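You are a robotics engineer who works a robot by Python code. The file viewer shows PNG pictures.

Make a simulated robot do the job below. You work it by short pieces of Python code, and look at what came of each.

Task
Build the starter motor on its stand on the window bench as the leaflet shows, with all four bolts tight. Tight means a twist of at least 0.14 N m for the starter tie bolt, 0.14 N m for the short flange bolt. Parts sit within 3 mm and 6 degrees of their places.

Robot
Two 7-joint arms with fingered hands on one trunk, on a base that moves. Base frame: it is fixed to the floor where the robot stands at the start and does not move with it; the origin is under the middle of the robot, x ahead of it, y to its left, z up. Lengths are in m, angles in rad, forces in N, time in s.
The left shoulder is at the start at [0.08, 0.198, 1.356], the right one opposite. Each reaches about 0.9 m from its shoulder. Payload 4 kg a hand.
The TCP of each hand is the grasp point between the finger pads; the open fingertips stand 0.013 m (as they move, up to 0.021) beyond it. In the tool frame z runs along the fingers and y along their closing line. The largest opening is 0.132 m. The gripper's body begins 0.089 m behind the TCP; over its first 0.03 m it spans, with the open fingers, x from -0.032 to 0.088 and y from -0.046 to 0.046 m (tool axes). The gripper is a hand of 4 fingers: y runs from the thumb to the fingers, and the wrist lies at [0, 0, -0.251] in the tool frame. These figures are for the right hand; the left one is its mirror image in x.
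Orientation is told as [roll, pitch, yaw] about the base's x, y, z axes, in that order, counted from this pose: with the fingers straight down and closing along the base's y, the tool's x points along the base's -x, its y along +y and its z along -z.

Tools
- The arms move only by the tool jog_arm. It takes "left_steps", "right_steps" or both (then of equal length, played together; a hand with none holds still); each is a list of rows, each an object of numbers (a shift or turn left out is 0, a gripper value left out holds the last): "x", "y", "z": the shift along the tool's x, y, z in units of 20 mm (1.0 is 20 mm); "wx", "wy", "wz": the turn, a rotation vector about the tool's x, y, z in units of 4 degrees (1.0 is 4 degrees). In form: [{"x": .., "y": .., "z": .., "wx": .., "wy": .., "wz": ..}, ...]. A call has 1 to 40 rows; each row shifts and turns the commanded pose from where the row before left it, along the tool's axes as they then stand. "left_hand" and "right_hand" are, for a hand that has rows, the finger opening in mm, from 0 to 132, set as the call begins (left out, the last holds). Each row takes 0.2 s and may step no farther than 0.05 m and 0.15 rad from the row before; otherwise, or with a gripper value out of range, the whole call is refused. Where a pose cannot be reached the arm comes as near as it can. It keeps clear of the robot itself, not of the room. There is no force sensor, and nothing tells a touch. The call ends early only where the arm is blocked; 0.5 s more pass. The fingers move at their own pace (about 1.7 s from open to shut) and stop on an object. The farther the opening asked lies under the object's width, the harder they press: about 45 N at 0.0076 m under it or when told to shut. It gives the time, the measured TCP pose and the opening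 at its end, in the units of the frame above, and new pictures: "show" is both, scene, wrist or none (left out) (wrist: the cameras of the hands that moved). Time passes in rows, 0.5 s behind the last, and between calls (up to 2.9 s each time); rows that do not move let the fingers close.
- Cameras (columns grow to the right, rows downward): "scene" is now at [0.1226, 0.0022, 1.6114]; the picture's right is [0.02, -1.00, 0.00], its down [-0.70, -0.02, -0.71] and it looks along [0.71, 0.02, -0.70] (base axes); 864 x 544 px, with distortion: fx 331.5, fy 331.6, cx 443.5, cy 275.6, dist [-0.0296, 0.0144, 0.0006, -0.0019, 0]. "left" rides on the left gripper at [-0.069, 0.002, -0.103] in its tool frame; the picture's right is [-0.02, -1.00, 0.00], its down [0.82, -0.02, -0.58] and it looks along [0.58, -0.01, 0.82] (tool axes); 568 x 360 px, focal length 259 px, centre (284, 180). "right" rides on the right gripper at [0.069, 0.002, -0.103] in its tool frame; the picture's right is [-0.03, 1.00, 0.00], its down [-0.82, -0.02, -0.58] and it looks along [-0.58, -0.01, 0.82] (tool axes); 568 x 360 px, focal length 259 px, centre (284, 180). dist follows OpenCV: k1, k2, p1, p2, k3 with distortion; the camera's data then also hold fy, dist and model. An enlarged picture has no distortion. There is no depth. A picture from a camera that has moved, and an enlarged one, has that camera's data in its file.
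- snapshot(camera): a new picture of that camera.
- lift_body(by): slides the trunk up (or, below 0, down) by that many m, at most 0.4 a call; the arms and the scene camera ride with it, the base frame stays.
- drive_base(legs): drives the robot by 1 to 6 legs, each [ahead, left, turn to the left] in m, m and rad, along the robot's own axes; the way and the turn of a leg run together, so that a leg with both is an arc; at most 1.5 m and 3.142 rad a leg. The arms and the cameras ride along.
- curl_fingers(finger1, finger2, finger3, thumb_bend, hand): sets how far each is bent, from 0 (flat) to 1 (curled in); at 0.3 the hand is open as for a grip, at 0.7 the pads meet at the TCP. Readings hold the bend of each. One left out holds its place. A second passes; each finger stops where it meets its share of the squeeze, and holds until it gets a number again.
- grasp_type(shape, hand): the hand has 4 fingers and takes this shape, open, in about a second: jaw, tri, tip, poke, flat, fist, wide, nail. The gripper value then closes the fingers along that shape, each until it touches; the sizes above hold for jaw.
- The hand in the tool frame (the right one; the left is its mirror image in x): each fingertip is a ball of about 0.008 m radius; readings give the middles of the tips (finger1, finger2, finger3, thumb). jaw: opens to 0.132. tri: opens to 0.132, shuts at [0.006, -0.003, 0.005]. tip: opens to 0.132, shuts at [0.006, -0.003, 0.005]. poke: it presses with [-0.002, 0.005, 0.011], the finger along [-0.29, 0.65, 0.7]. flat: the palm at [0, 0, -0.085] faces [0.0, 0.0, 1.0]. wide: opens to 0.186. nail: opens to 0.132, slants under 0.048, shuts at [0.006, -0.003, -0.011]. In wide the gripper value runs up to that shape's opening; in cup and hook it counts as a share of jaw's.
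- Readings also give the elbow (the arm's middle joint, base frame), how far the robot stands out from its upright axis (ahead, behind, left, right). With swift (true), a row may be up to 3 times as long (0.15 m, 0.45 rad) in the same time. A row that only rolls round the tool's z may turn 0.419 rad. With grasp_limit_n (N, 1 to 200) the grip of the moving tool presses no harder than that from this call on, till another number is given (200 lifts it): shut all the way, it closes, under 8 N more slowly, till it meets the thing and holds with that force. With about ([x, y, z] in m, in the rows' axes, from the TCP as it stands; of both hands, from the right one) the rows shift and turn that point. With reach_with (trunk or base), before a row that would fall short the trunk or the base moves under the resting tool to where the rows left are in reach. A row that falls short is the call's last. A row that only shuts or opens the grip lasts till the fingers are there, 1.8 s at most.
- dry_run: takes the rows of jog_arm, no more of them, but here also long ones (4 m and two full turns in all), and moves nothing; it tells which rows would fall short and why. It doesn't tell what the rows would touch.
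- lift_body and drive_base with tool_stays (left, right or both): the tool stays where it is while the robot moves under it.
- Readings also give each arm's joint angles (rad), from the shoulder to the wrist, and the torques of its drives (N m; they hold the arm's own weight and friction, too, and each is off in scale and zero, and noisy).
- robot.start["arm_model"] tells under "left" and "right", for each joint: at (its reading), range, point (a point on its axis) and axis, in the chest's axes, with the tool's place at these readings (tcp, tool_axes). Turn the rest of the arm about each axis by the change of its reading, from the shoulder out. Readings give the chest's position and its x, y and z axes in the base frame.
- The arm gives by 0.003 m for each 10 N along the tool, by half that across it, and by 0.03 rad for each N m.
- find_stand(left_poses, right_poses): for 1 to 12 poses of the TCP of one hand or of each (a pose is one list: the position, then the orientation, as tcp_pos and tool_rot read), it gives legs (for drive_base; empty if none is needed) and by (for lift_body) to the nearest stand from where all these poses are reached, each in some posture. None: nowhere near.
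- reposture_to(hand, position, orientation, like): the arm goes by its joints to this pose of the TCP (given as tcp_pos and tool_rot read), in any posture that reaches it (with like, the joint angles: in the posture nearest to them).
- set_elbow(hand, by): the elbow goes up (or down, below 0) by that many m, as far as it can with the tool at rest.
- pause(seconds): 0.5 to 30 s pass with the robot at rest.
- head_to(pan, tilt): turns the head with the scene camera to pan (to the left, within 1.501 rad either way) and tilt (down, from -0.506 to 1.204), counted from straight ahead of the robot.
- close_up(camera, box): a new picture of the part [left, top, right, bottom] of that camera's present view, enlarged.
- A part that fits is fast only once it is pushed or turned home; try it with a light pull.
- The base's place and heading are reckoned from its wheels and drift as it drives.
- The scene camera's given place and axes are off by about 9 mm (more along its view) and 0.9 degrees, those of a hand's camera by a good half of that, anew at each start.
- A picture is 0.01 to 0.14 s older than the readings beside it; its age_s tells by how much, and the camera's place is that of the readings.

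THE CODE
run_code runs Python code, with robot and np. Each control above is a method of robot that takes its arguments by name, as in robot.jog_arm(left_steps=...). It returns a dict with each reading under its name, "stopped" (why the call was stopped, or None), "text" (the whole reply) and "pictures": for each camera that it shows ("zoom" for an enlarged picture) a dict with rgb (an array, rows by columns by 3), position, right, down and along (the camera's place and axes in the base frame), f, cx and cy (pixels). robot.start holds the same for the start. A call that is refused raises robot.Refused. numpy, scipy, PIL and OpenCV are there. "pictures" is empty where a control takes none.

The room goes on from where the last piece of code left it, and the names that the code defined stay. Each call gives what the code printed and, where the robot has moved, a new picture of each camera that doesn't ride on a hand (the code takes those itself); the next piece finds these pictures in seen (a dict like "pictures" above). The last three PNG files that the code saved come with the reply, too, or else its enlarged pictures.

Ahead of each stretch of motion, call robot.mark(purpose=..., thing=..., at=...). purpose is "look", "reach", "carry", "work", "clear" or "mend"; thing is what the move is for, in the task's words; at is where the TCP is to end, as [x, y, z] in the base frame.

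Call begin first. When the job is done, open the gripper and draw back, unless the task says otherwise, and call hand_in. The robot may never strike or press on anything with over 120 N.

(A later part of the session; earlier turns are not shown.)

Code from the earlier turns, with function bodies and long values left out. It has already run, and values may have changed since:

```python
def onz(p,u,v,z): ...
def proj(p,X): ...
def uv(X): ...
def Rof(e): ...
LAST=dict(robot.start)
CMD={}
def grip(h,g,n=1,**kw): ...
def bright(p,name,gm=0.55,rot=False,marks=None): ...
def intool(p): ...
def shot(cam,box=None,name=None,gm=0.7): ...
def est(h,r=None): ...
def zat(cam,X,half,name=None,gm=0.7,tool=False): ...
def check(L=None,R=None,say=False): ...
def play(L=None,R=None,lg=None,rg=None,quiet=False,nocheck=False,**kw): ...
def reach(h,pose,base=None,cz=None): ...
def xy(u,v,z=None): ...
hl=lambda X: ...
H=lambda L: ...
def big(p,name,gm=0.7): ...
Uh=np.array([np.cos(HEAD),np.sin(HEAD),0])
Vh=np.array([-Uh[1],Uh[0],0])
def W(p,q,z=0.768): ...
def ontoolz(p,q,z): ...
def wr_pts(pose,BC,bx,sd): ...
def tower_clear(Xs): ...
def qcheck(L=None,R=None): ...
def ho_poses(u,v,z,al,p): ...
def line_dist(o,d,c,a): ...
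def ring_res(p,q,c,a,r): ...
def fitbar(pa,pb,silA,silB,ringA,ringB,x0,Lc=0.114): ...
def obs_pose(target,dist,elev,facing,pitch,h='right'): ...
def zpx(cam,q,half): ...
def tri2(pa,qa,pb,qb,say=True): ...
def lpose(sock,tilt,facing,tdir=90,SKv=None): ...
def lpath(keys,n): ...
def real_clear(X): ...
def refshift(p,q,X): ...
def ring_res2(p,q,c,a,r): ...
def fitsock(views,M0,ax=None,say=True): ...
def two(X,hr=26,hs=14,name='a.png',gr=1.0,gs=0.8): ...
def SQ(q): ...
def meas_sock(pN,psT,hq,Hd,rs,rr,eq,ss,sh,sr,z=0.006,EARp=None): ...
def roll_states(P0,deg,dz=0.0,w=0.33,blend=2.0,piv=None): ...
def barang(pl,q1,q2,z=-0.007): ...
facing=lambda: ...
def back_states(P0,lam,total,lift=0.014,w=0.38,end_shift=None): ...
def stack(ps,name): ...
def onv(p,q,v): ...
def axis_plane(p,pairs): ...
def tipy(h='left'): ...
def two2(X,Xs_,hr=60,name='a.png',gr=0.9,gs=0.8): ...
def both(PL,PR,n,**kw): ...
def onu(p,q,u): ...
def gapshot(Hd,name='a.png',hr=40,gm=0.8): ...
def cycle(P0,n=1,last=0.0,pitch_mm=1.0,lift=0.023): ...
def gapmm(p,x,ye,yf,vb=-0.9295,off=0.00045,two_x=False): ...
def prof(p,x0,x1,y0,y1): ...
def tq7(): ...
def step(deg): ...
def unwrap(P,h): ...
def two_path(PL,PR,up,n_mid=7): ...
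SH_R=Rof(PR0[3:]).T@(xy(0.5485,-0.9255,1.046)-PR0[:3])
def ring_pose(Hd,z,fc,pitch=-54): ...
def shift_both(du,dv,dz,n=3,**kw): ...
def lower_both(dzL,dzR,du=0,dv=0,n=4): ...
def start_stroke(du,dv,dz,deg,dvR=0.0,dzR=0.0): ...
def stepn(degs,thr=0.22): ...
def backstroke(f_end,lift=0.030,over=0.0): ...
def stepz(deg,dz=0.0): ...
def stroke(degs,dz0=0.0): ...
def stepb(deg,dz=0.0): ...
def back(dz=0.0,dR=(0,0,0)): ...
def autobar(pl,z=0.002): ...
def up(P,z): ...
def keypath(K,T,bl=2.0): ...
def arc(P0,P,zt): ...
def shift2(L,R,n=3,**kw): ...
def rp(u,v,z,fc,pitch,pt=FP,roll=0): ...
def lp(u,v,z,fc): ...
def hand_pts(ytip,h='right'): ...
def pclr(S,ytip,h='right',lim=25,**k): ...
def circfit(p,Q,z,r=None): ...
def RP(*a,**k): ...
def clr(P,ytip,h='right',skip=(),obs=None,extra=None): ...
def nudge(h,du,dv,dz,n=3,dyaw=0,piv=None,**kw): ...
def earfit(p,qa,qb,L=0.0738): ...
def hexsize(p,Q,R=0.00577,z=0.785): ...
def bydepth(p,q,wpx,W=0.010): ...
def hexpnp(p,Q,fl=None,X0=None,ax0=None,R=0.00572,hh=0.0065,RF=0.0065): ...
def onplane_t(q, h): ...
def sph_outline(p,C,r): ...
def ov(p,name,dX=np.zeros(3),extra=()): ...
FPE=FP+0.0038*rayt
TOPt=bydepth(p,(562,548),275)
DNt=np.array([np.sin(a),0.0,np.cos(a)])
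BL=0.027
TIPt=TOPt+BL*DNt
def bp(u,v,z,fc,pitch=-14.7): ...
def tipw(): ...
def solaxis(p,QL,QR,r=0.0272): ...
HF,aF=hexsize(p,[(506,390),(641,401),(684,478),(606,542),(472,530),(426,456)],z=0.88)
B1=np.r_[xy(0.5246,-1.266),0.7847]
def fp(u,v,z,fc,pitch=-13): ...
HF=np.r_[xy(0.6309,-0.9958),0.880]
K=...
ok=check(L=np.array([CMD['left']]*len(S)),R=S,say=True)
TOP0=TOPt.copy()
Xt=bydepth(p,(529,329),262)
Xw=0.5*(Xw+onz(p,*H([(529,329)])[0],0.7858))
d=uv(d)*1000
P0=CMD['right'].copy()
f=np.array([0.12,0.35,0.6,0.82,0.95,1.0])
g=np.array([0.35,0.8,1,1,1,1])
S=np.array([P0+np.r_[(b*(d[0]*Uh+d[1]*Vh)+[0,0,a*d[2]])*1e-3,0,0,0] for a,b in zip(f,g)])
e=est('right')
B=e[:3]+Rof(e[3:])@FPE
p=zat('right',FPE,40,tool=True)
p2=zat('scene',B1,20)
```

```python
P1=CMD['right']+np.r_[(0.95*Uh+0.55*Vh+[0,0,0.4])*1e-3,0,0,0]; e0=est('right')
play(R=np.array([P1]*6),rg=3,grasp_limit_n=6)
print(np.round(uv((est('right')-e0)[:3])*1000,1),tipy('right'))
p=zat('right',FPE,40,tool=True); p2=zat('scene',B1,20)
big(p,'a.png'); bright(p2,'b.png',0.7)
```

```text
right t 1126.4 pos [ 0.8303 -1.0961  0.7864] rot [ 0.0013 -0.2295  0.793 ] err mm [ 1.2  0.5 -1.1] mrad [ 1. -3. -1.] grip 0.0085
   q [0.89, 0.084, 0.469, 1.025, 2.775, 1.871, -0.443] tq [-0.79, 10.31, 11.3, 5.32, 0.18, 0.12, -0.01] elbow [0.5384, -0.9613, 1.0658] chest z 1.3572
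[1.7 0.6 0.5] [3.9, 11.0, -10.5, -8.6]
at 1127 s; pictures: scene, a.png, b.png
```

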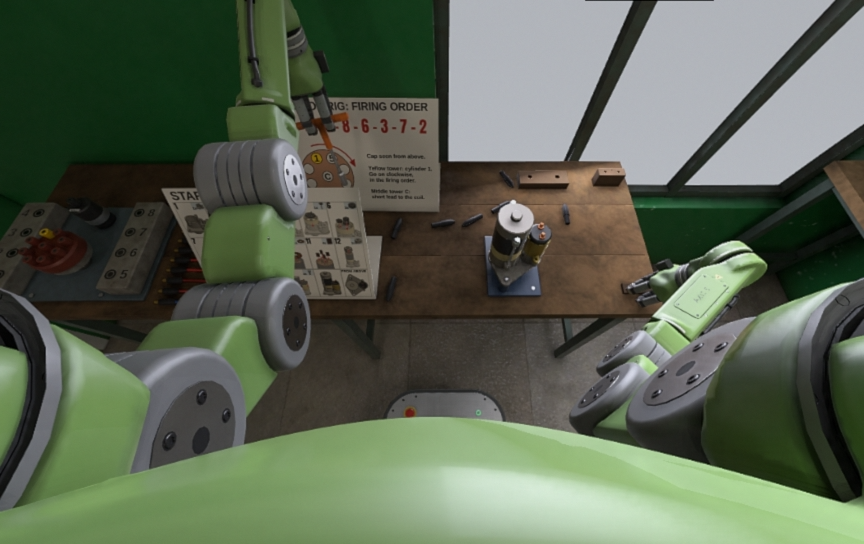

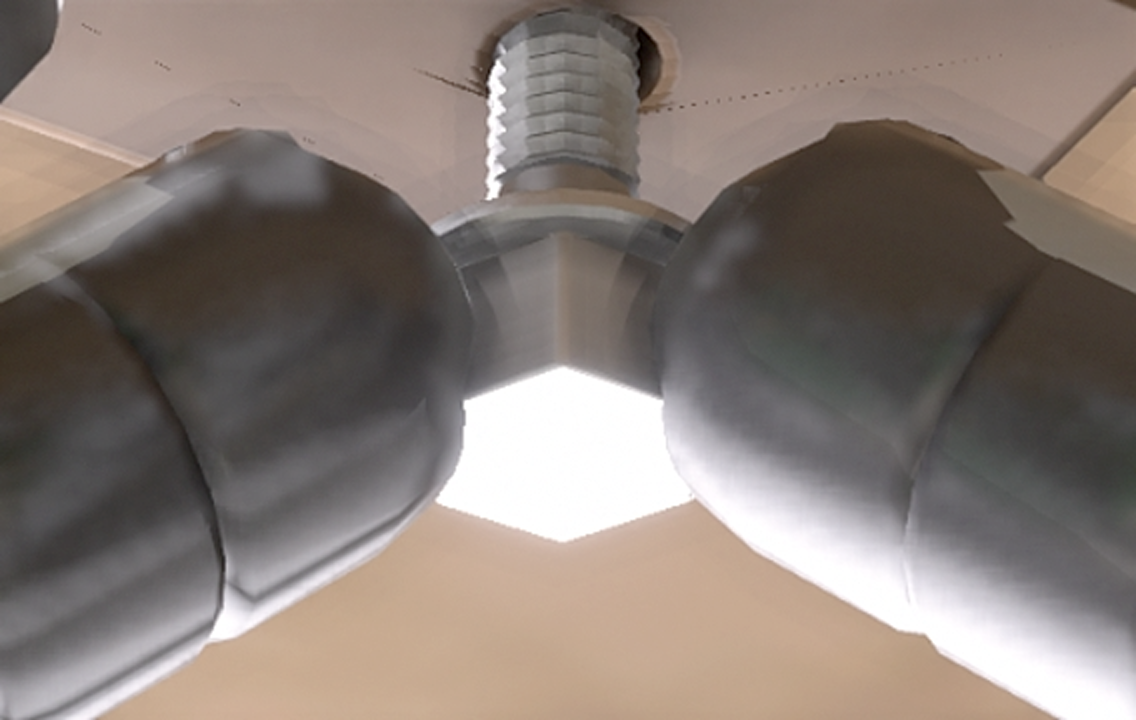

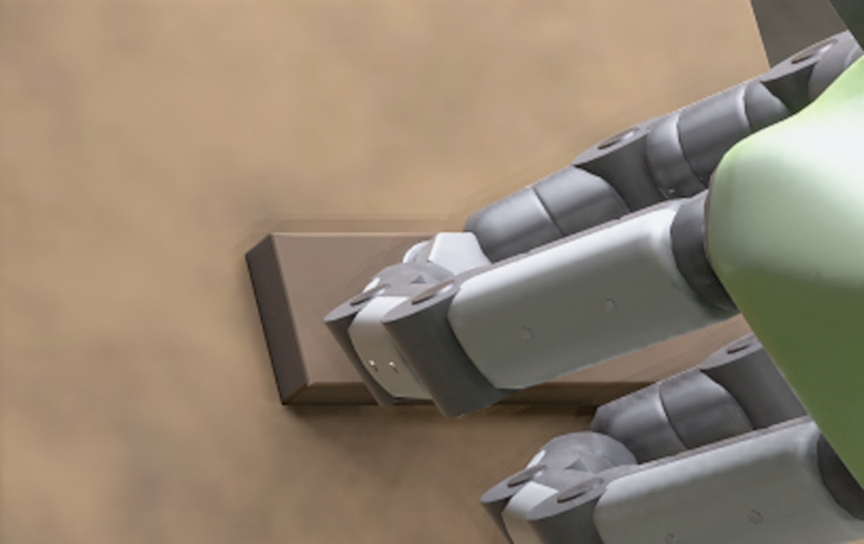

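```python
P0=CMD['right'].copy()
S=up(P0,[0.001,0.004,0.009,0.016,0.022,0.025])
robot.mark(purpose='carry',thing='short flange bolt',at=[float(x) for x in bp(0.5576,-0.9960,0.864,5)[:3]])
play(R=S)
print(tipy('right'))
p=zat('right',TOP0+0.012*DNt,45,tool=True); big(p,'a.png'); pt=intool(p)
print(2*np.array(proj(pt,TOP0)),2*np.array(proj(pt,TIPt)), 2*np.array(proj(pt,TIPt+0.003*np.cross([0,1,0],DNt))))
e=est('right'); B=e[:3]+Rof(e[3:])@FPE
p2=zat('scene',B-[0,0,0.01],20); bright(p2,'b.png',0.7)
```

```text
right t 1128.2 pos [ 0.8298 -1.0964  0.8114] rot [ 0.0005 -0.229   0.7928] err mm [ 0.7  0.2 -1.1] mrad [ 1. -2. -1.] grip 0.0084
   q [0.89, 0.051, 0.532, 1.068, 2.724, 1.97, -0.476] tq [-0.4, 11.06, 10.61, 5.36, 0.26, 0.08, -0.02] elbow [0.5361, -0.9582, 1.0689] chest z 1.3572
[3.9, 11.0, -10.5, -8.6]
[574.8906 583.459 ] [569.5577 105.053 ] [568.3095  59.4592]
at 1128 s; pictures: scene, a.png, b.png
```

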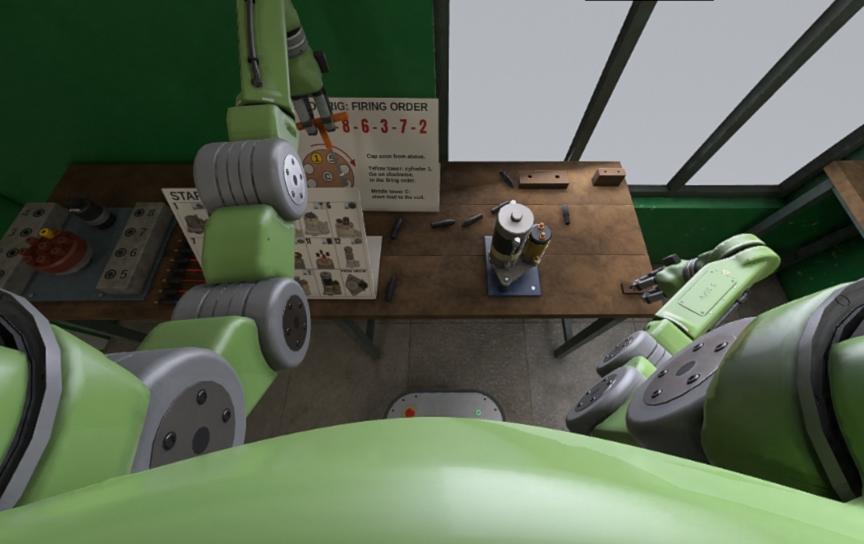

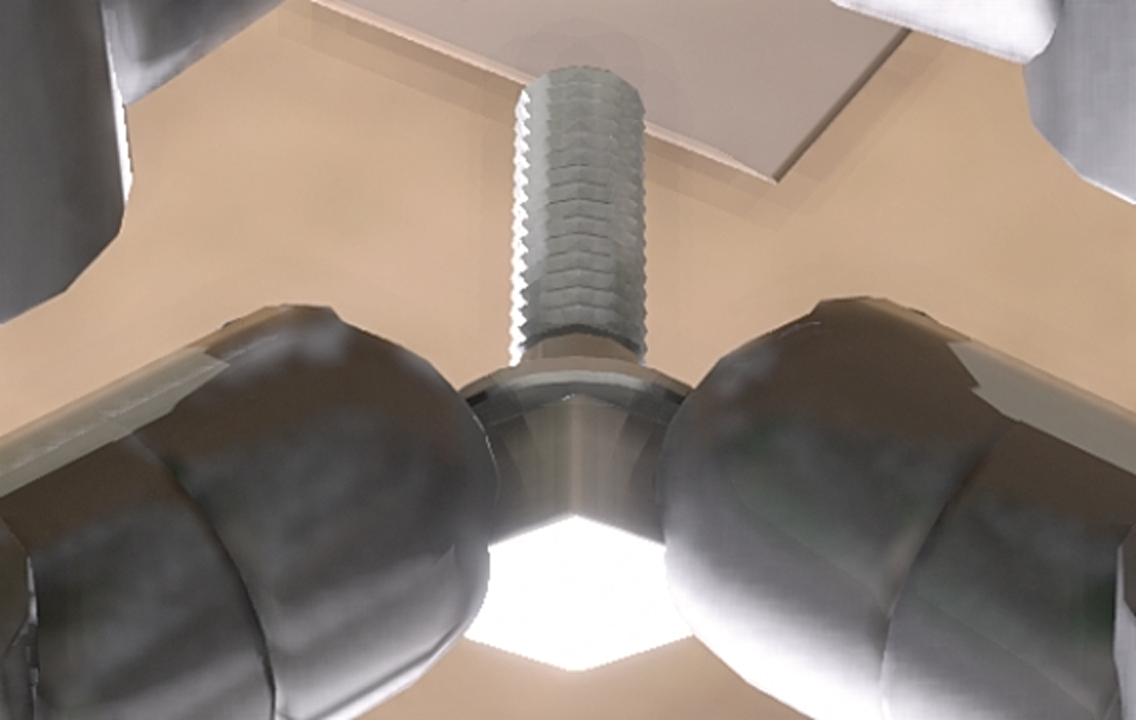

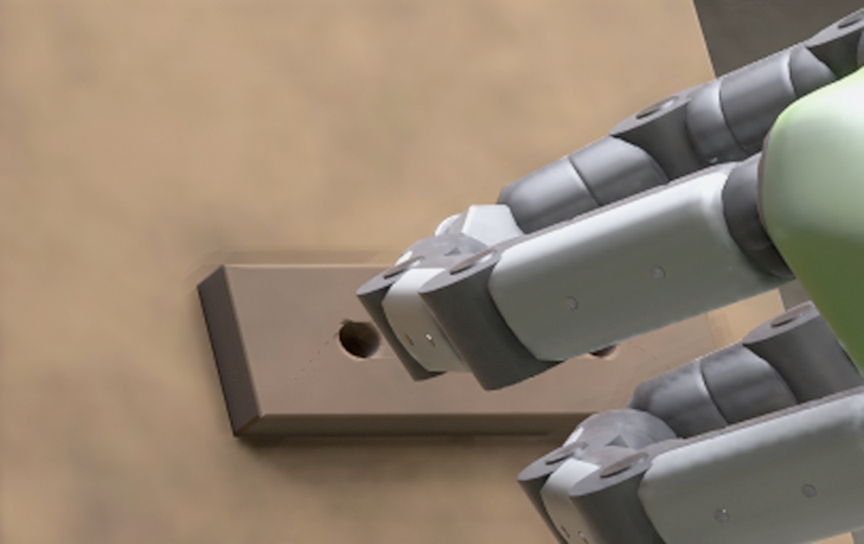

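```python
TIPt=TIPt+[-0.0003,0.0006,0]; TOPt=TOP0+[-0.0004,0.0001,0]
K=[CMD['right'],bp(0.523,-1.245,0.835,26),bp(0.53,-1.12,0.89,12),bp(0.540,-1.025,0.888,5),bp(0.5555,-0.9962,0.8765,5)]
S=keypath(K,[0,2.2,6.8,10.3,13],2.0)
print(len(S),np.round(np.linalg.norm(np.diff(np.vstack([CMD['right'],S])[:,:3],axis=0),axis=1)*1000),np.round(np.diff(S[:,5]),3))
ex=(np.array([TOPt+t*BL*DNt for t in np.linspace(0.2,1,5)]),np.array([0.0065,0.003,0.003,0.003,0.001]))
print(pclr(S,0.011,extra=ex)); ok=check(L=np.array([CMD['left']]*(len(S)+1)),R=np.vstack([S,[bp(0.5576,-0.996,0.862,5)]]),say=True)
if ok:
    play(L=np.array([CMD['left']]),R=S)
    T=tipw(); print(uv(T),tipy('right'))
    p=zat('right',T,30); big(p,'a.png')
    pz=zat('right',np.r_[xy(0.58,-0.9957),0.885],70); big(pz,'c.png')
    p2=zat('scene',T,20); bright(p2,'b.png',0.7)
```

```text
15 [ 6. 18. 24. 27. 31. 31. 31. 29. 28. 28. 26. 18. 13.  9.  3.] [-0.023 -0.035 -0.045 -0.053 -0.053 -0.053 -0.047 -0.038 -0.035 -0.03  -0.014 -0.001  0.     0.   ]
{'sol': (6.2, 14), 'solcap': (8.4, 14), 'eN': (6.5, 14), 't1': (17.0, 14), 'n1': (14.0, 14), 'tower': (16.0, 14), 'tieN': (17.3, 14), 'earN': (14.2, 14)}
every row is in reach
left fingertips at the last pose, as now bent (base frame): [[0.854, -0.297, 1.095], [0.872, -0.328, 1.095], [0.888, -0.318, 1.095], [0.869, -0.287, 1.095]]
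right fingertips at the last pose, as now bent (base frame): [[0.765, -0.821, 0.88], [0.796, -0.802, 0.886], [0.804, -0.823, 0.886], [0.77, -0.833, 0.879]]
left t 1132.0 pos [ 0.8699 -0.3056  1.1   ] rot [0.0028 0.0027 2.0971] err mm [ 0.8 -0.9 -0.7] mrad [ 1. -0.  0.] grip 0.0031
   q [0.079, 0.744, 0.838, 0.401, 1.082, -2.618, -1.881] tq [0.01, 19.68, 14.19, 6.64, 0.04, 0.06, 0.07] elbow [0.5888, -0.4084, 1.2649] chest z 1.3489
right t 1132.0 pos [ 0.7794 -0.8192  0.9019] rot [ 0.0027 -0.2582  0.3596] err mm [-1.2  0.4 -0.6] mrad [ 3. -2.  2.] grip 0.0084
   q [0.133, -0.452, 0.679, 1.803, 2.412, 2.222, 0.576] tq [-0.64, 4.02, 8.97, 5.17, 0.19, -0.11, -0.04] elbow [0.4307, -0.8827, 1.0436] chest z 1.3489
[ 0.5545 -0.9954  0.876 ] [3.9, 11.0, -10.5, -8.6]
at 1133 s; pictures: scene, a.png, c.png, b.png
```

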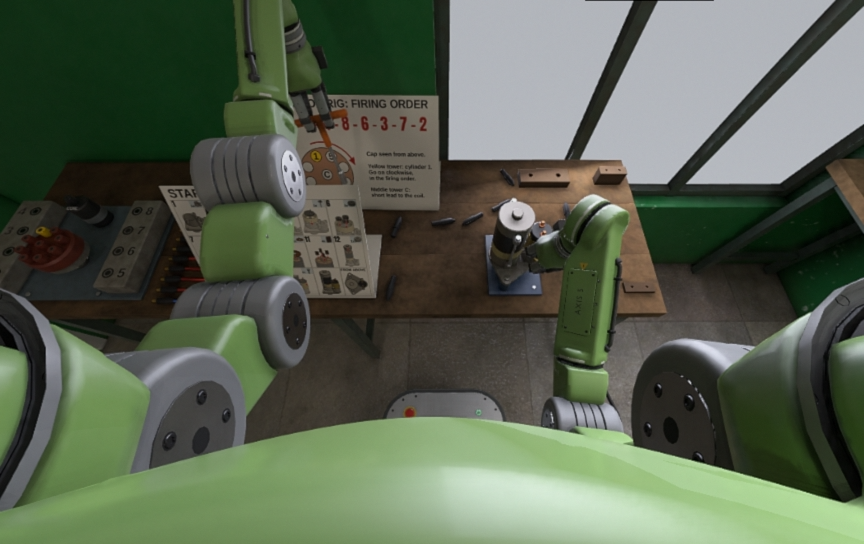

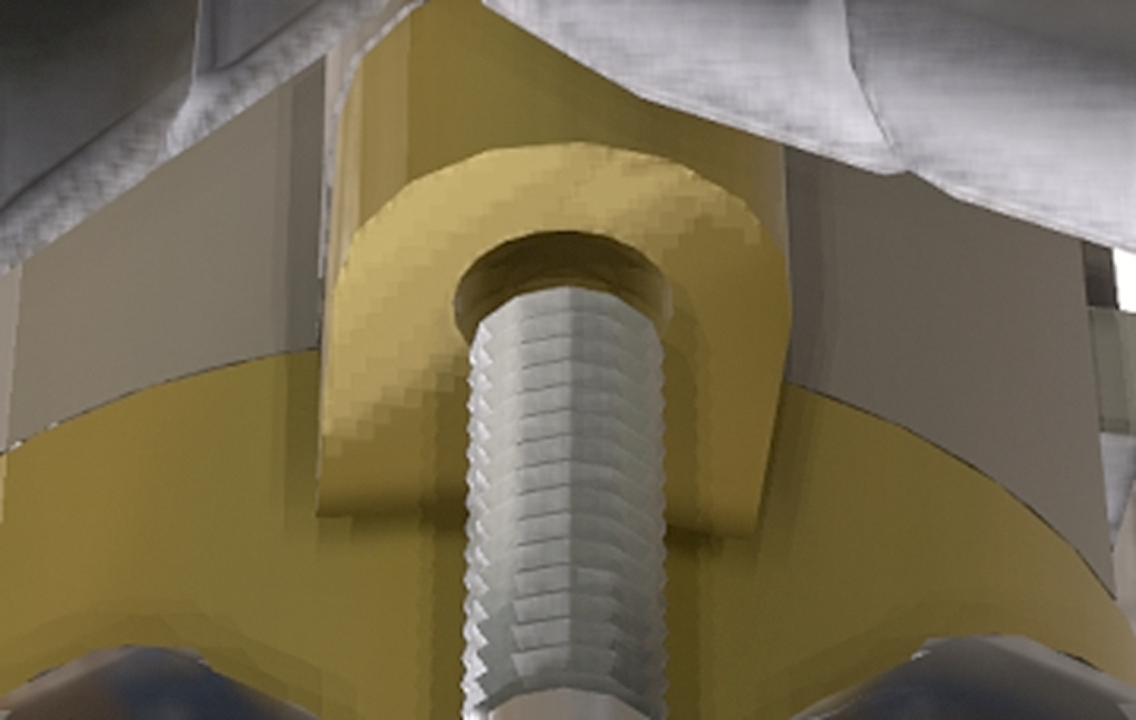

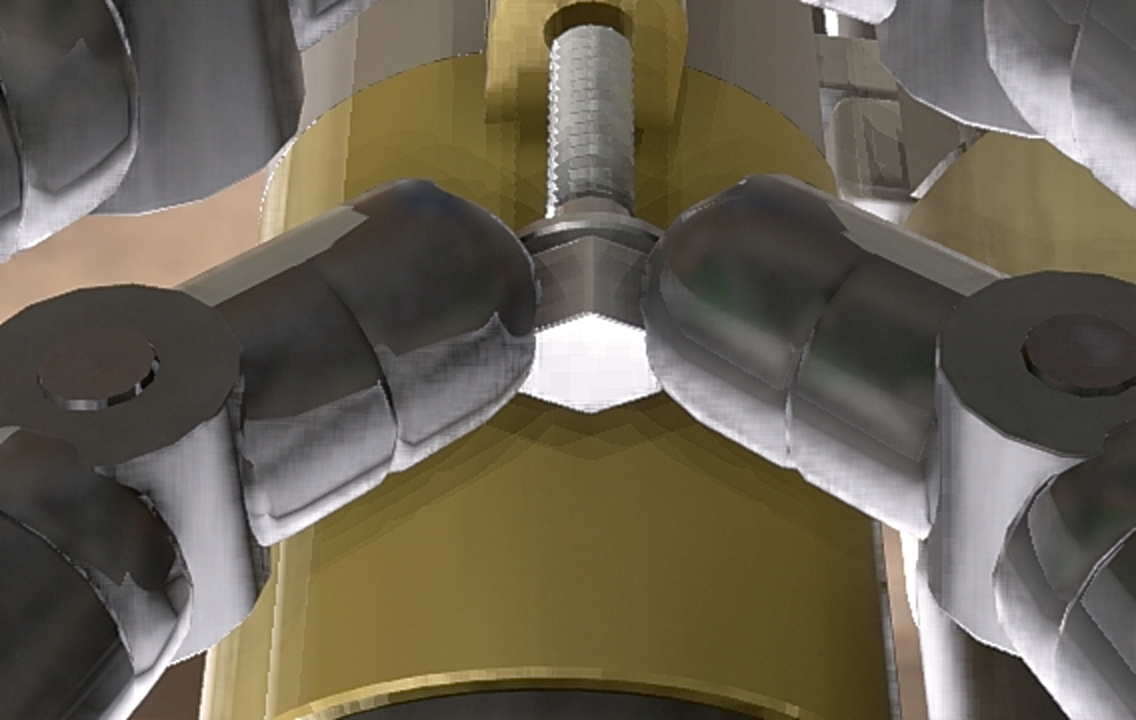

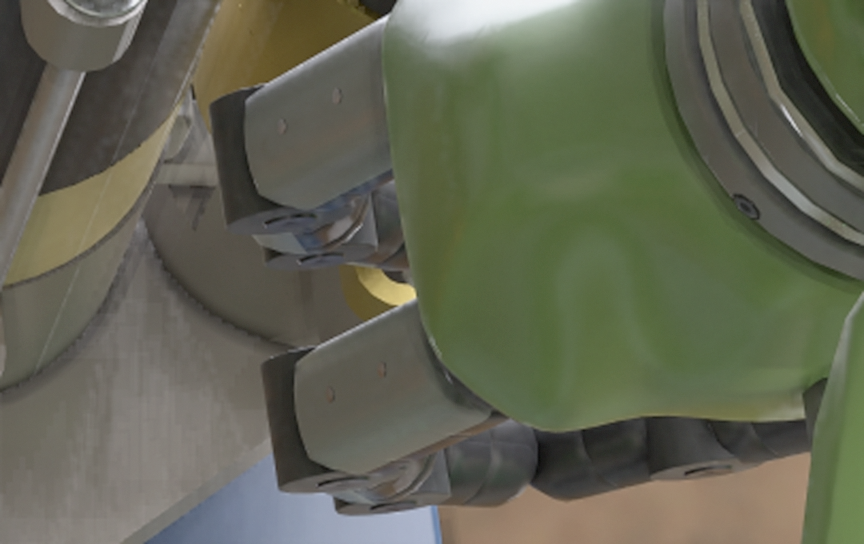

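```python
e=est('right'); w=lambda X:uv(e[:3]+Rof(e[3:])@X)
print(w(bydepth(p,(563,305),461,W=0.015)),w(bydepth(p,(563,305),218,W=0.00703)))
for z in (0.868,0.869,0.870): print(uv(onz(p,*H([(563,305)])[0],z)))
print('tip',w(bydepth(p,(566,351),193,W=0.00595)), uv(tipw()))
print(solaxis(pz,[(208,655),(201,712),(261,220)],[(882,530),(897,690)]))
```

```text
[ 0.5595 -0.9952  0.869 ] [ 0.5584 -0.9953  0.87  ]
[ 0.5605 -0.9951  0.868 ]
[ 0.5594 -0.9952  0.869 ]
[ 0.5584 -0.9953  0.87  ]
tip [ 0.5543 -0.9956  0.8759] [ 0.5545 -0.9954  0.876 ]
[8.66 8.64 8.75]
[29.11 29.01]
(array([ 0.5984, -0.9959]), np.float64(0.1537802925023969))
at 1133 s; pictures: none, as the robot has not moved
```

```python
nudge('right',4.8,0.3,-5.3,n=4)
T=tipw(); print(uv(T))
p=zat('right',TIPt,30,tool=True); big(p,'a.png')
```

```text
moved [ 5.8 -0.2 -6.7] off [-0.1  0.1 -1.9  2.8 -2.4  3.1] [3.9, 11.0, -10.5, -8.6]
[ 0.5603 -0.9956  0.8693]
at 1135 s; pictures: scene, a.png
```

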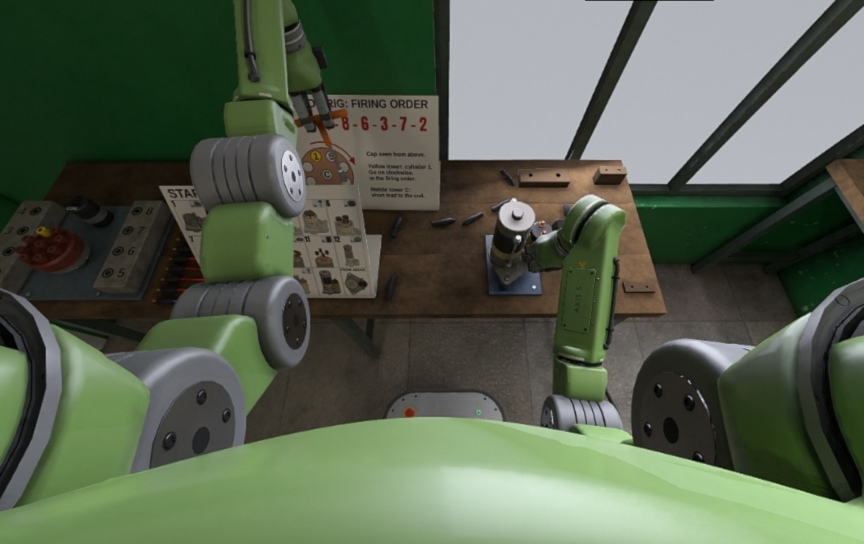

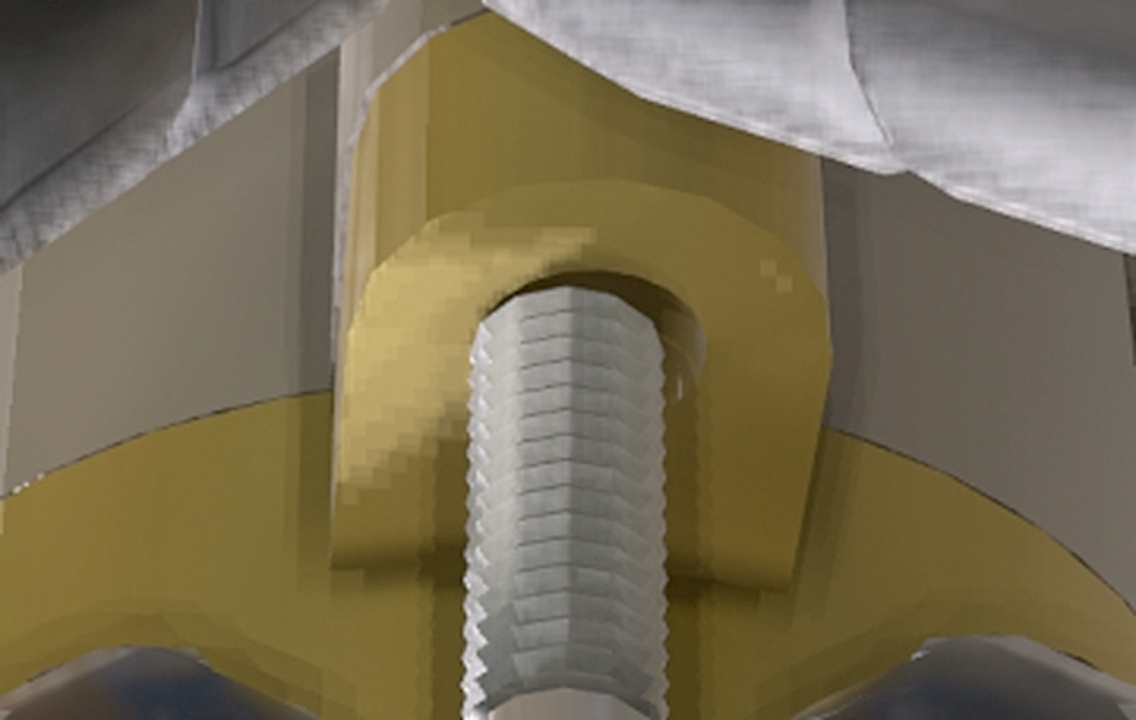

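```python
P0=CMD['right'].copy(); e0=est('right')
S=np.array([P0+np.r_[(a*Vh+[0,0,b])*1e-3,0,0,0] for a,b in ((0.7,0),(0.7,-0.5),(0.7,-1.8))])
play(R=S,quiet=True); print(np.round(uv((est('right')-e0)[:3])*1000,1),tipy('right'))
T=tipw(); print(uv(T))
p=zat('right',TIPt,30,tool=True); big(p,'a.png')
```

```text
[-0.2  0.9 -1.4] [3.9, 11.0, -10.5, -8.6]
[ 0.5601 -0.9948  0.8679]
at 1136 s; pictures: scene, a.png
```

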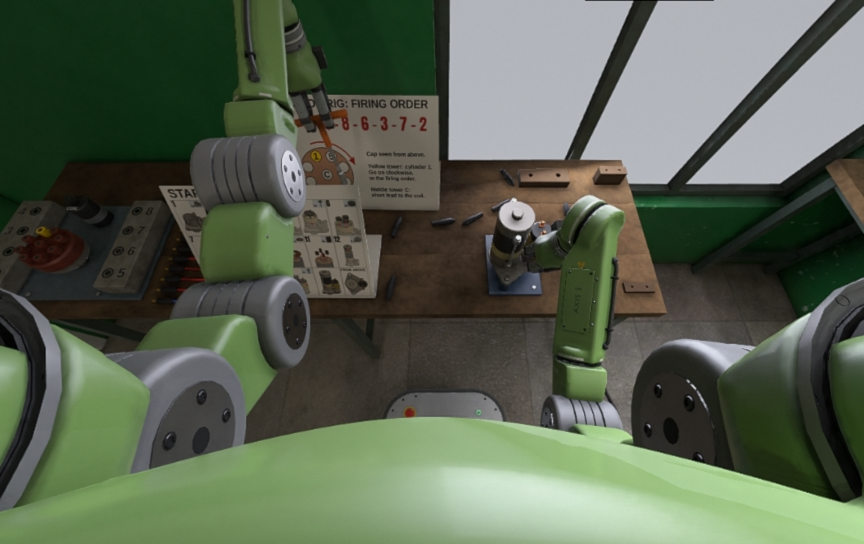

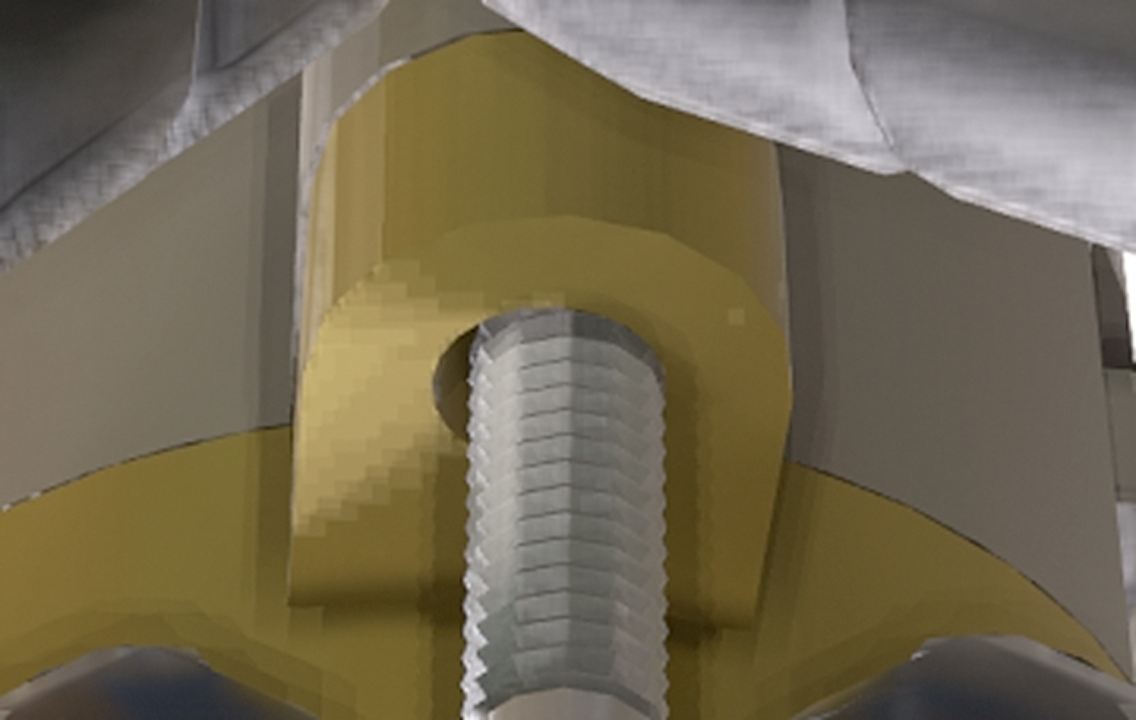

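```python
nudge('right',0.0,-0.4,-4.5,n=3)
T=tipw(); print(uv(T))
p=zat('right',T+[0,0,0.01],45); big(p,'a.png')
```

```text
moved [ 0.2 -0.7 -4.9] off [-0.1 -0.  -2.   1.8 -1.9  2.8] [3.9, 11.0, -10.5, -8.6]
[ 0.5603 -0.9955  0.863 ]
at 1137 s; pictures: scene, a.png
```

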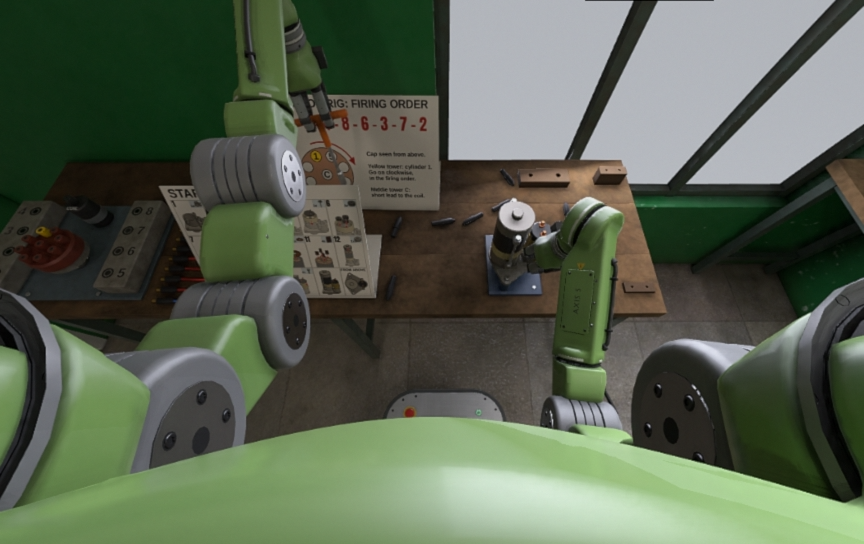

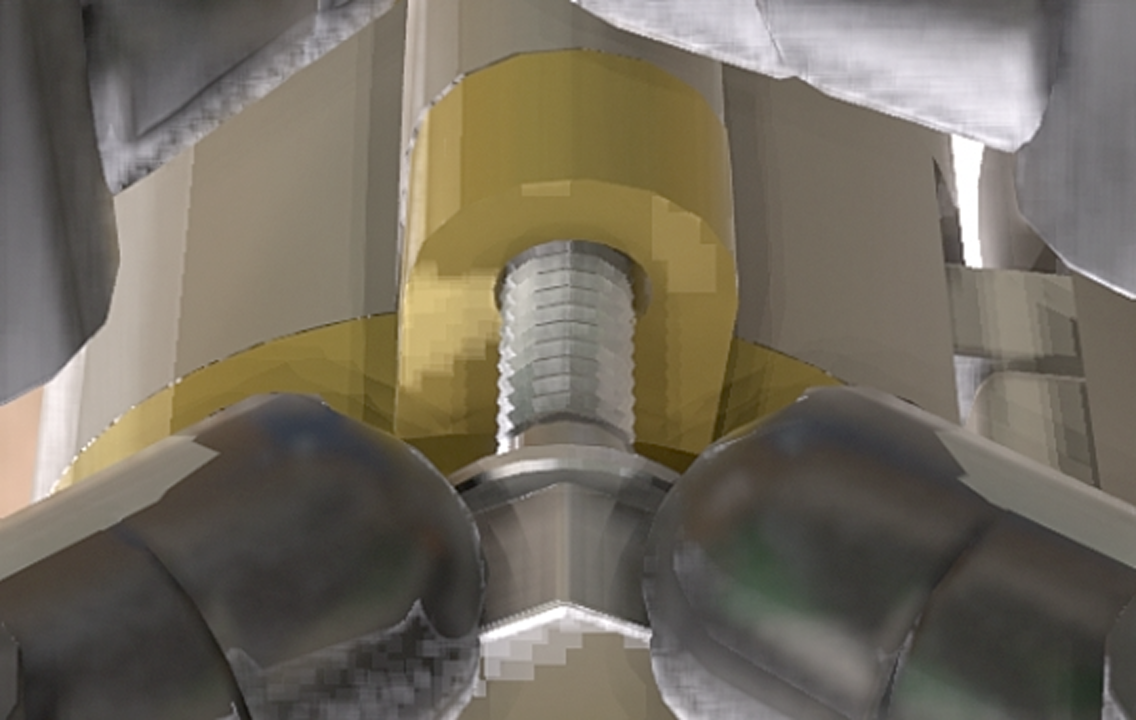

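```python
robot.mark(purpose='clear',thing='short flange bolt',at=[float(x) for x in CMD['right'][:3]])
grip('right',19,n=3)
print(tipy('right'))
p=zat('right',T+[0,0,0.01],45); big(p,'a.png')
```

```text
right t 1138.9 pos [ 0.7852 -0.8177  0.8894] rot [ 0.0015 -0.2594  0.3607] err mm [ 0.1  0.  -1.4] mrad [ 2. -3.  3.] grip 0.0191
   q [0.129, -0.426, 0.641, 1.782, 2.445, 2.164, 0.611] tq [-0.94, 4.6, 9.09, 5.3, 0.05, -0.09, -0.01] elbow [0.4328, -0.8801, 1.0378] chest z 1.3489
[17.2, 18.2, -18.4, -17.6]
at 1139 s; pictures: scene, a.png
```

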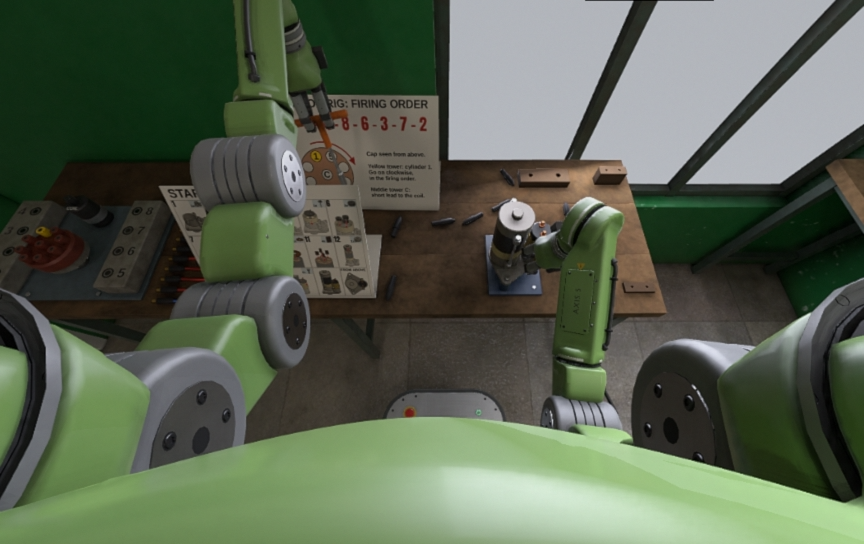

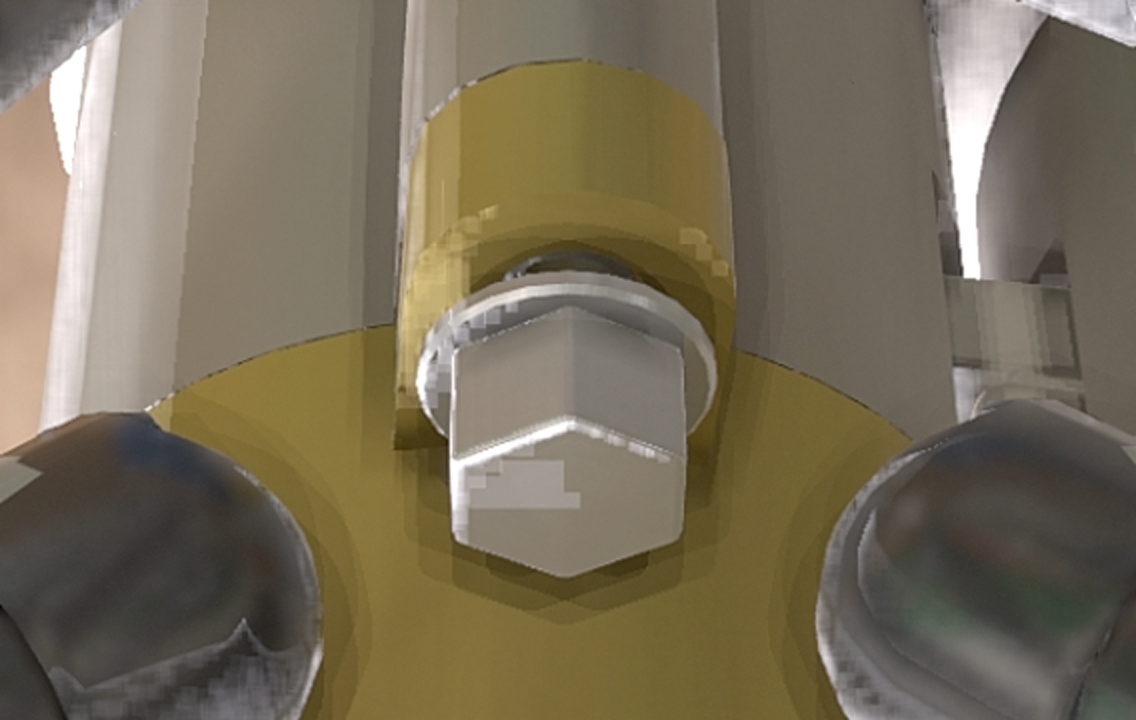

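```python
HN,aN=hexsize(p,[(570,418),(686,462),(683,537),(567,578),(455,540),(451,462)],z=0.88); print(uv(HN),aN, uv(onz(p,*H([(568,499)])[0],0.880)))
print(SH_R, uv(est('left')[:3]), facing(), LAST['left_fingertips'])
pl=shot('left'); big(pl,'a.png'); print(autobar(pl))
```

```text
[ 0.5639 -0.9955  0.8778] 3.9 [ 0.5611 -0.9957  0.88  ]
[-0.0037 -0.0003  0.0051] [ 0.7567 -0.5278  1.1   ] -75.5564991635562 [[-0.018, 0.0093, 0.0057], [0.0181, 0.0105, 0.0053], [0.0186, -0.0101, 0.0065], [-0.0185, -0.0104, 0.0055]]
(np.float64(0.3), array([56.2,  3. ]))
at 1139 s; pictures: a.png
```

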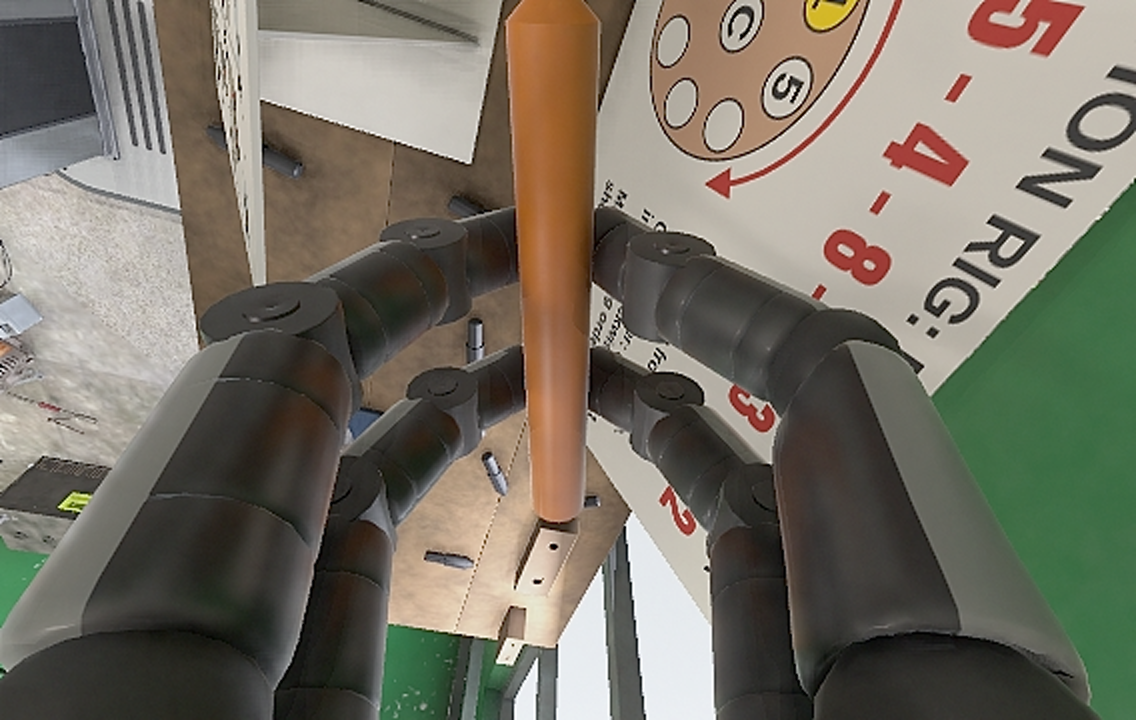

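```python
HN=np.r_[xy(0.5603,-0.9956),0.880]
for nm,Hd,fcs in (('near',HN,(50,56,62,68,75)),('far',HF,(105,111,117,123,130))):
    for fc in fcs:
        for z in (0.942,0.947):
            P=ring_pose(Hd,z,fc); c=clr(P,0.009); c2=clr(P,0.022)
            k=min(c,key=c.get); k2=min(c2,key=c2.get)
            print(nm,fc,z,k,c[k],k2,c2[k2],reach('right',P),reach('right',P,cz=1.32))
for Hd in (HN,HF):
    for z in (1.06,1.095): print(reach('left',np.r_[Hd[:2],z,0,0,0]),reach('left',np.r_[Hd[:2],z,0,0,0],cz=1.32))
print(LAST['chest position'])
```

```text
near 50 0.942 t1 -0.2 t1 -2.4 (-37, np.float64(0.316), (-10, 15)) (-37, np.float64(0.316), (-4, 20))
near 50 0.947 t1 3.6 solcap 1.7 (-37, np.float64(0.316), (-9, 16)) (-37, np.float64(0.316), (-3, 21))
near 56 0.942 t1 -0.3 t1 -3.3 (-37, np.float64(0.338), (-10, 14)) (-37, np.float64(0.338), (-5, 20))
near 56 0.947 t1 3.7 solcap -0.8 (-37, np.float64(0.338), (-9, 15)) (-37, np.float64(0.338), (-4, 21))
near 62 0.942 t1 -0.3 solcap -3.4 (-37, np.float64(0.359), (-11, 14)) (-37, np.float64(0.359), (-6, 19))
near 62 0.947 solcap 2.6 solcap -3.4 (-37, np.float64(0.359), (-10, 15)) (-37, np.float64(0.359), (-5, 20))
near 68 0.942 t1 -0.3 solcap -5.9 (-36, np.float64(0.381), (-13, 13)) (-36, np.float64(0.381), (-7, 18))
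near 68 0.947 solcap 0.5 solcap -5.9 (-36, np.float64(0.381), (-12, 14)) (-36, np.float64(0.381), (-6, 19))
near 75 0.942 solcap -2.3 solcap -8.9 (-35, np.float64(0.405), (-16, 11)) (-35, np.float64(0.405), (-10, 11))
near 75 0.947 solcap -2.2 solcap -8.9 (-35, np.float64(0.405), (-15, 11)) (-35, np.float64(0.405), (-9, 11))
far 105 0.942 solcap -2.3 solcap -8.9 (-24, np.float64(0.561), (-20, -13)) (-24, np.float64(0.561), (-16, -13))
far 105 0.947 solcap -2.2 solcap -8.9 (-24, np.float64(0.561), (-20, -13)) (-24, np.float64(0.561), (-15, -13))
far 111 0.942 t2 -0.5 solcap -6.3 (-23, np.float64(0.577), (-23, -17)) (-23, np.float64(0.577), (-18, -17))
far 111 0.947 solcap 0.1 solcap -6.3 (-23, np.float64(0.577), (-22, -17)) (-23, np.float64(0.577), (-17, -17))
far 117 0.942 t2 -0.5 solcap -3.7 (-21, np.float64(0.593), (-25, -23)) (-21, np.float64(0.593), (-21, -21))
far 117 0.947 solcap 2.3 solcap -3.7 (-21, np.float64(0.593), (-28, -21)) (-21, np.float64(0.593), (-32, -32))
far 123 0.942 t2 -0.5 t2 -3.2 (-20, np.float64(0.606), None) (-20, np.float64(0.606), None)
far 123 0.947 t2 3.6 solcap -1.1 (-20, np.float64(0.606), None) (-20, np.float64(0.606), None)
far 130 0.942 t2 -0.5 t2 -2.1 (-18, np.float64(0.621), None) (-18, np.float64(0.621), None)
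far 130 0.947 t2 3.4 solcap 1.9 (-18, np.float64(0.621), None) (-18, np.float64(0.621), None)
(-48, np.float64(0.574), (6, 20)) (-48, np.float64(0.574), (9, 20))
(-48, np.float64(0.574), (10, 20)) (-48, np.float64(0.574), (13, 20))
(-43, np.float64(0.623), (0, 12)) (-43, np.float64(0.623), (3, 15))
(-43, np.float64(0.623), (3, 16)) (-43, np.float64(0.623), (6, 18))
[0.3053, -0.7116, 1.3489]
at 1139 s; pictures: none, as the robot has not moved
```

```python
def barclr(P,Hd,zb=1.0525,yt=0.009):
    return clr(P,yt,obs={'bar':(*uv(Hd)[:2],0.062,zb,1.2)})['bar']
for nm,Hd,fcs in (('near',HN,(45,55,62,70,80)),('far',HF,(90,100,108,115))):
    for pit in (-54,-60,-66):
        for fc in fcs:
            best=None
            for z in np.arange(0.938,0.972,0.002):
                P=ring_pose(Hd,z,fc,pit); c=clr(P,0.009); b=barclr(P,Hd); s=min(min(c.values()),b)
                if best is None or s>best[0]: best=(s,round(z,3),min(c,key=c.get),min(c.values()),b,P)
            P=best[-1]; print(nm,pit,fc,[float(x) if not isinstance(x,str) else x for x in best[:-1]],reach('right',P)[1:],reach('right',P,cz=1.32)[2],reach('right',P,cz=1.29)[2])
```

```text
near -54 45 [-0.4, 0.942, 't1', -0.4, 1.0] (np.float64(0.297), (-10, 15)) (-4, 20) (1, 26)
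near -54 55 [-0.2, 0.942, 't1', -0.2, 1.0] (np.float64(0.334), (-10, 14)) (-5, 20) (1, 25)
near -54 62 [-0.3, 0.942, 't1', -0.3, 1.0] (np.float64(0.359), (-11, 14)) (-6, 19) (0, 24)
near -54 70 [-0.4, 0.942, 'sol', -0.4, 1.0] (np.float64(0.388), (-14, 12)) (-8, 18) (-2, 18)
near -54 80 [-4.2, 0.948, 'solcap', -3.9, -4.2] (np.float64(0.422), (-16, 5)) (-11, 5) (-4, 5)
near -60 45 [4.8, 0.948, 'solcap', 4.8, 8.2] (np.float64(0.296), (-13, 12)) (-8, 17) (-2, 23)
near -60 55 [3.7, 0.958, 'solcap', 3.7, 3.7] (np.float64(0.335), (-12, 13)) (-6, 18) (0, 24)
near -60 62 [3.4, 0.96, 'solcap', 4.2, 3.4] (np.float64(0.362), (-13, 13)) (-7, 18) (-1, 24)
near -60 70 [3.4, 0.96, 'solcap', 3.5, 3.4] (np.float64(0.392), (-15, 11)) (-9, 17) (-3, 17)
near -60 80 [3.4, 0.962, 'solcap', 3.8, 3.4] (np.float64(0.428), (-17, 2)) (-14, 2) (-7, 2)
near -66 45 [12.0, 0.97, 't1', 12.0, 12.6] (np.float64(0.295), (-13, 11)) (-8, 17) (-2, 23)
near -66 55 [10.2, 0.97, 't1', 10.2, 12.6] (np.float64(0.336), (-14, 11)) (-8, 16) (-3, 22)
near -66 62 [9.0, 0.968, 't1', 9.0, 12.6] (np.float64(0.365), (-16, 10)) (-10, 15) (-4, 20)
near -66 70 [7.9, 0.972, 't1', 7.9, 12.6] (np.float64(0.396), (-19, 9)) (-12, 14) (-6, 18)
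near -66 80 [6.1, 0.972, 't1', 6.1, 12.6] (np.float64(0.434), (-18, -3)) (-15, -3) (-11, -3)
far -54 90 [-6.1, 0.95, 'solcap', -6.1, -5.5] (np.float64(0.516), (-16, 0)) (-12, 0) (-9, 0)
far -54 100 [-4.2, 0.948, 'solcap', -4.0, -4.2] (np.float64(0.547), (-18, -9)) (-14, -9) (-10, -9)
far -54 108 [-1.1, 0.942, 'solcap', -1.1, 1.0] (np.float64(0.569), (-22, -15)) (-17, -15) None
far -54 115 [-0.5, 0.942, 't2', -0.5, 1.0] (np.float64(0.588), (-31, -20)) (-20, -20) None
far -60 90 [3.4, 0.964, 't2', 3.6, 3.4] (np.float64(0.523), (-17, -4)) (-14, -4) (-10, -4)
far -60 100 [3.4, 0.962, 'solcap', 3.7, 3.4] (np.float64(0.555), (-20, -15)) (-16, -15) None
far -60 108 [3.4, 0.962, 'solcap', 4.7, 3.4] (np.float64(0.579), (-24, -21)) None None
far -60 115 [3.4, 0.96, 'solcap', 3.8, 3.4] (np.float64(0.598), None) (-28, -26) None
far -66 90 [3.4, 0.972, 't2', 3.4, 12.6] (np.float64(0.528), (-20, -9)) (-16, -9) (-12, -9)
far -66 100 [6.0, 0.972, 't2', 6.0, 12.6] (np.float64(0.562), (-24, -21)) None None
far -66 108 [7.4, 0.97, 't2', 7.4, 12.6] (np.float64(0.587), None) (-32, -32) None
far -66 115 [8.4, 0.968, 't2', 8.4, 12.6] (np.float64(0.607), None) None None
at 1139 s; pictures: none, as the robot has not moved
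```

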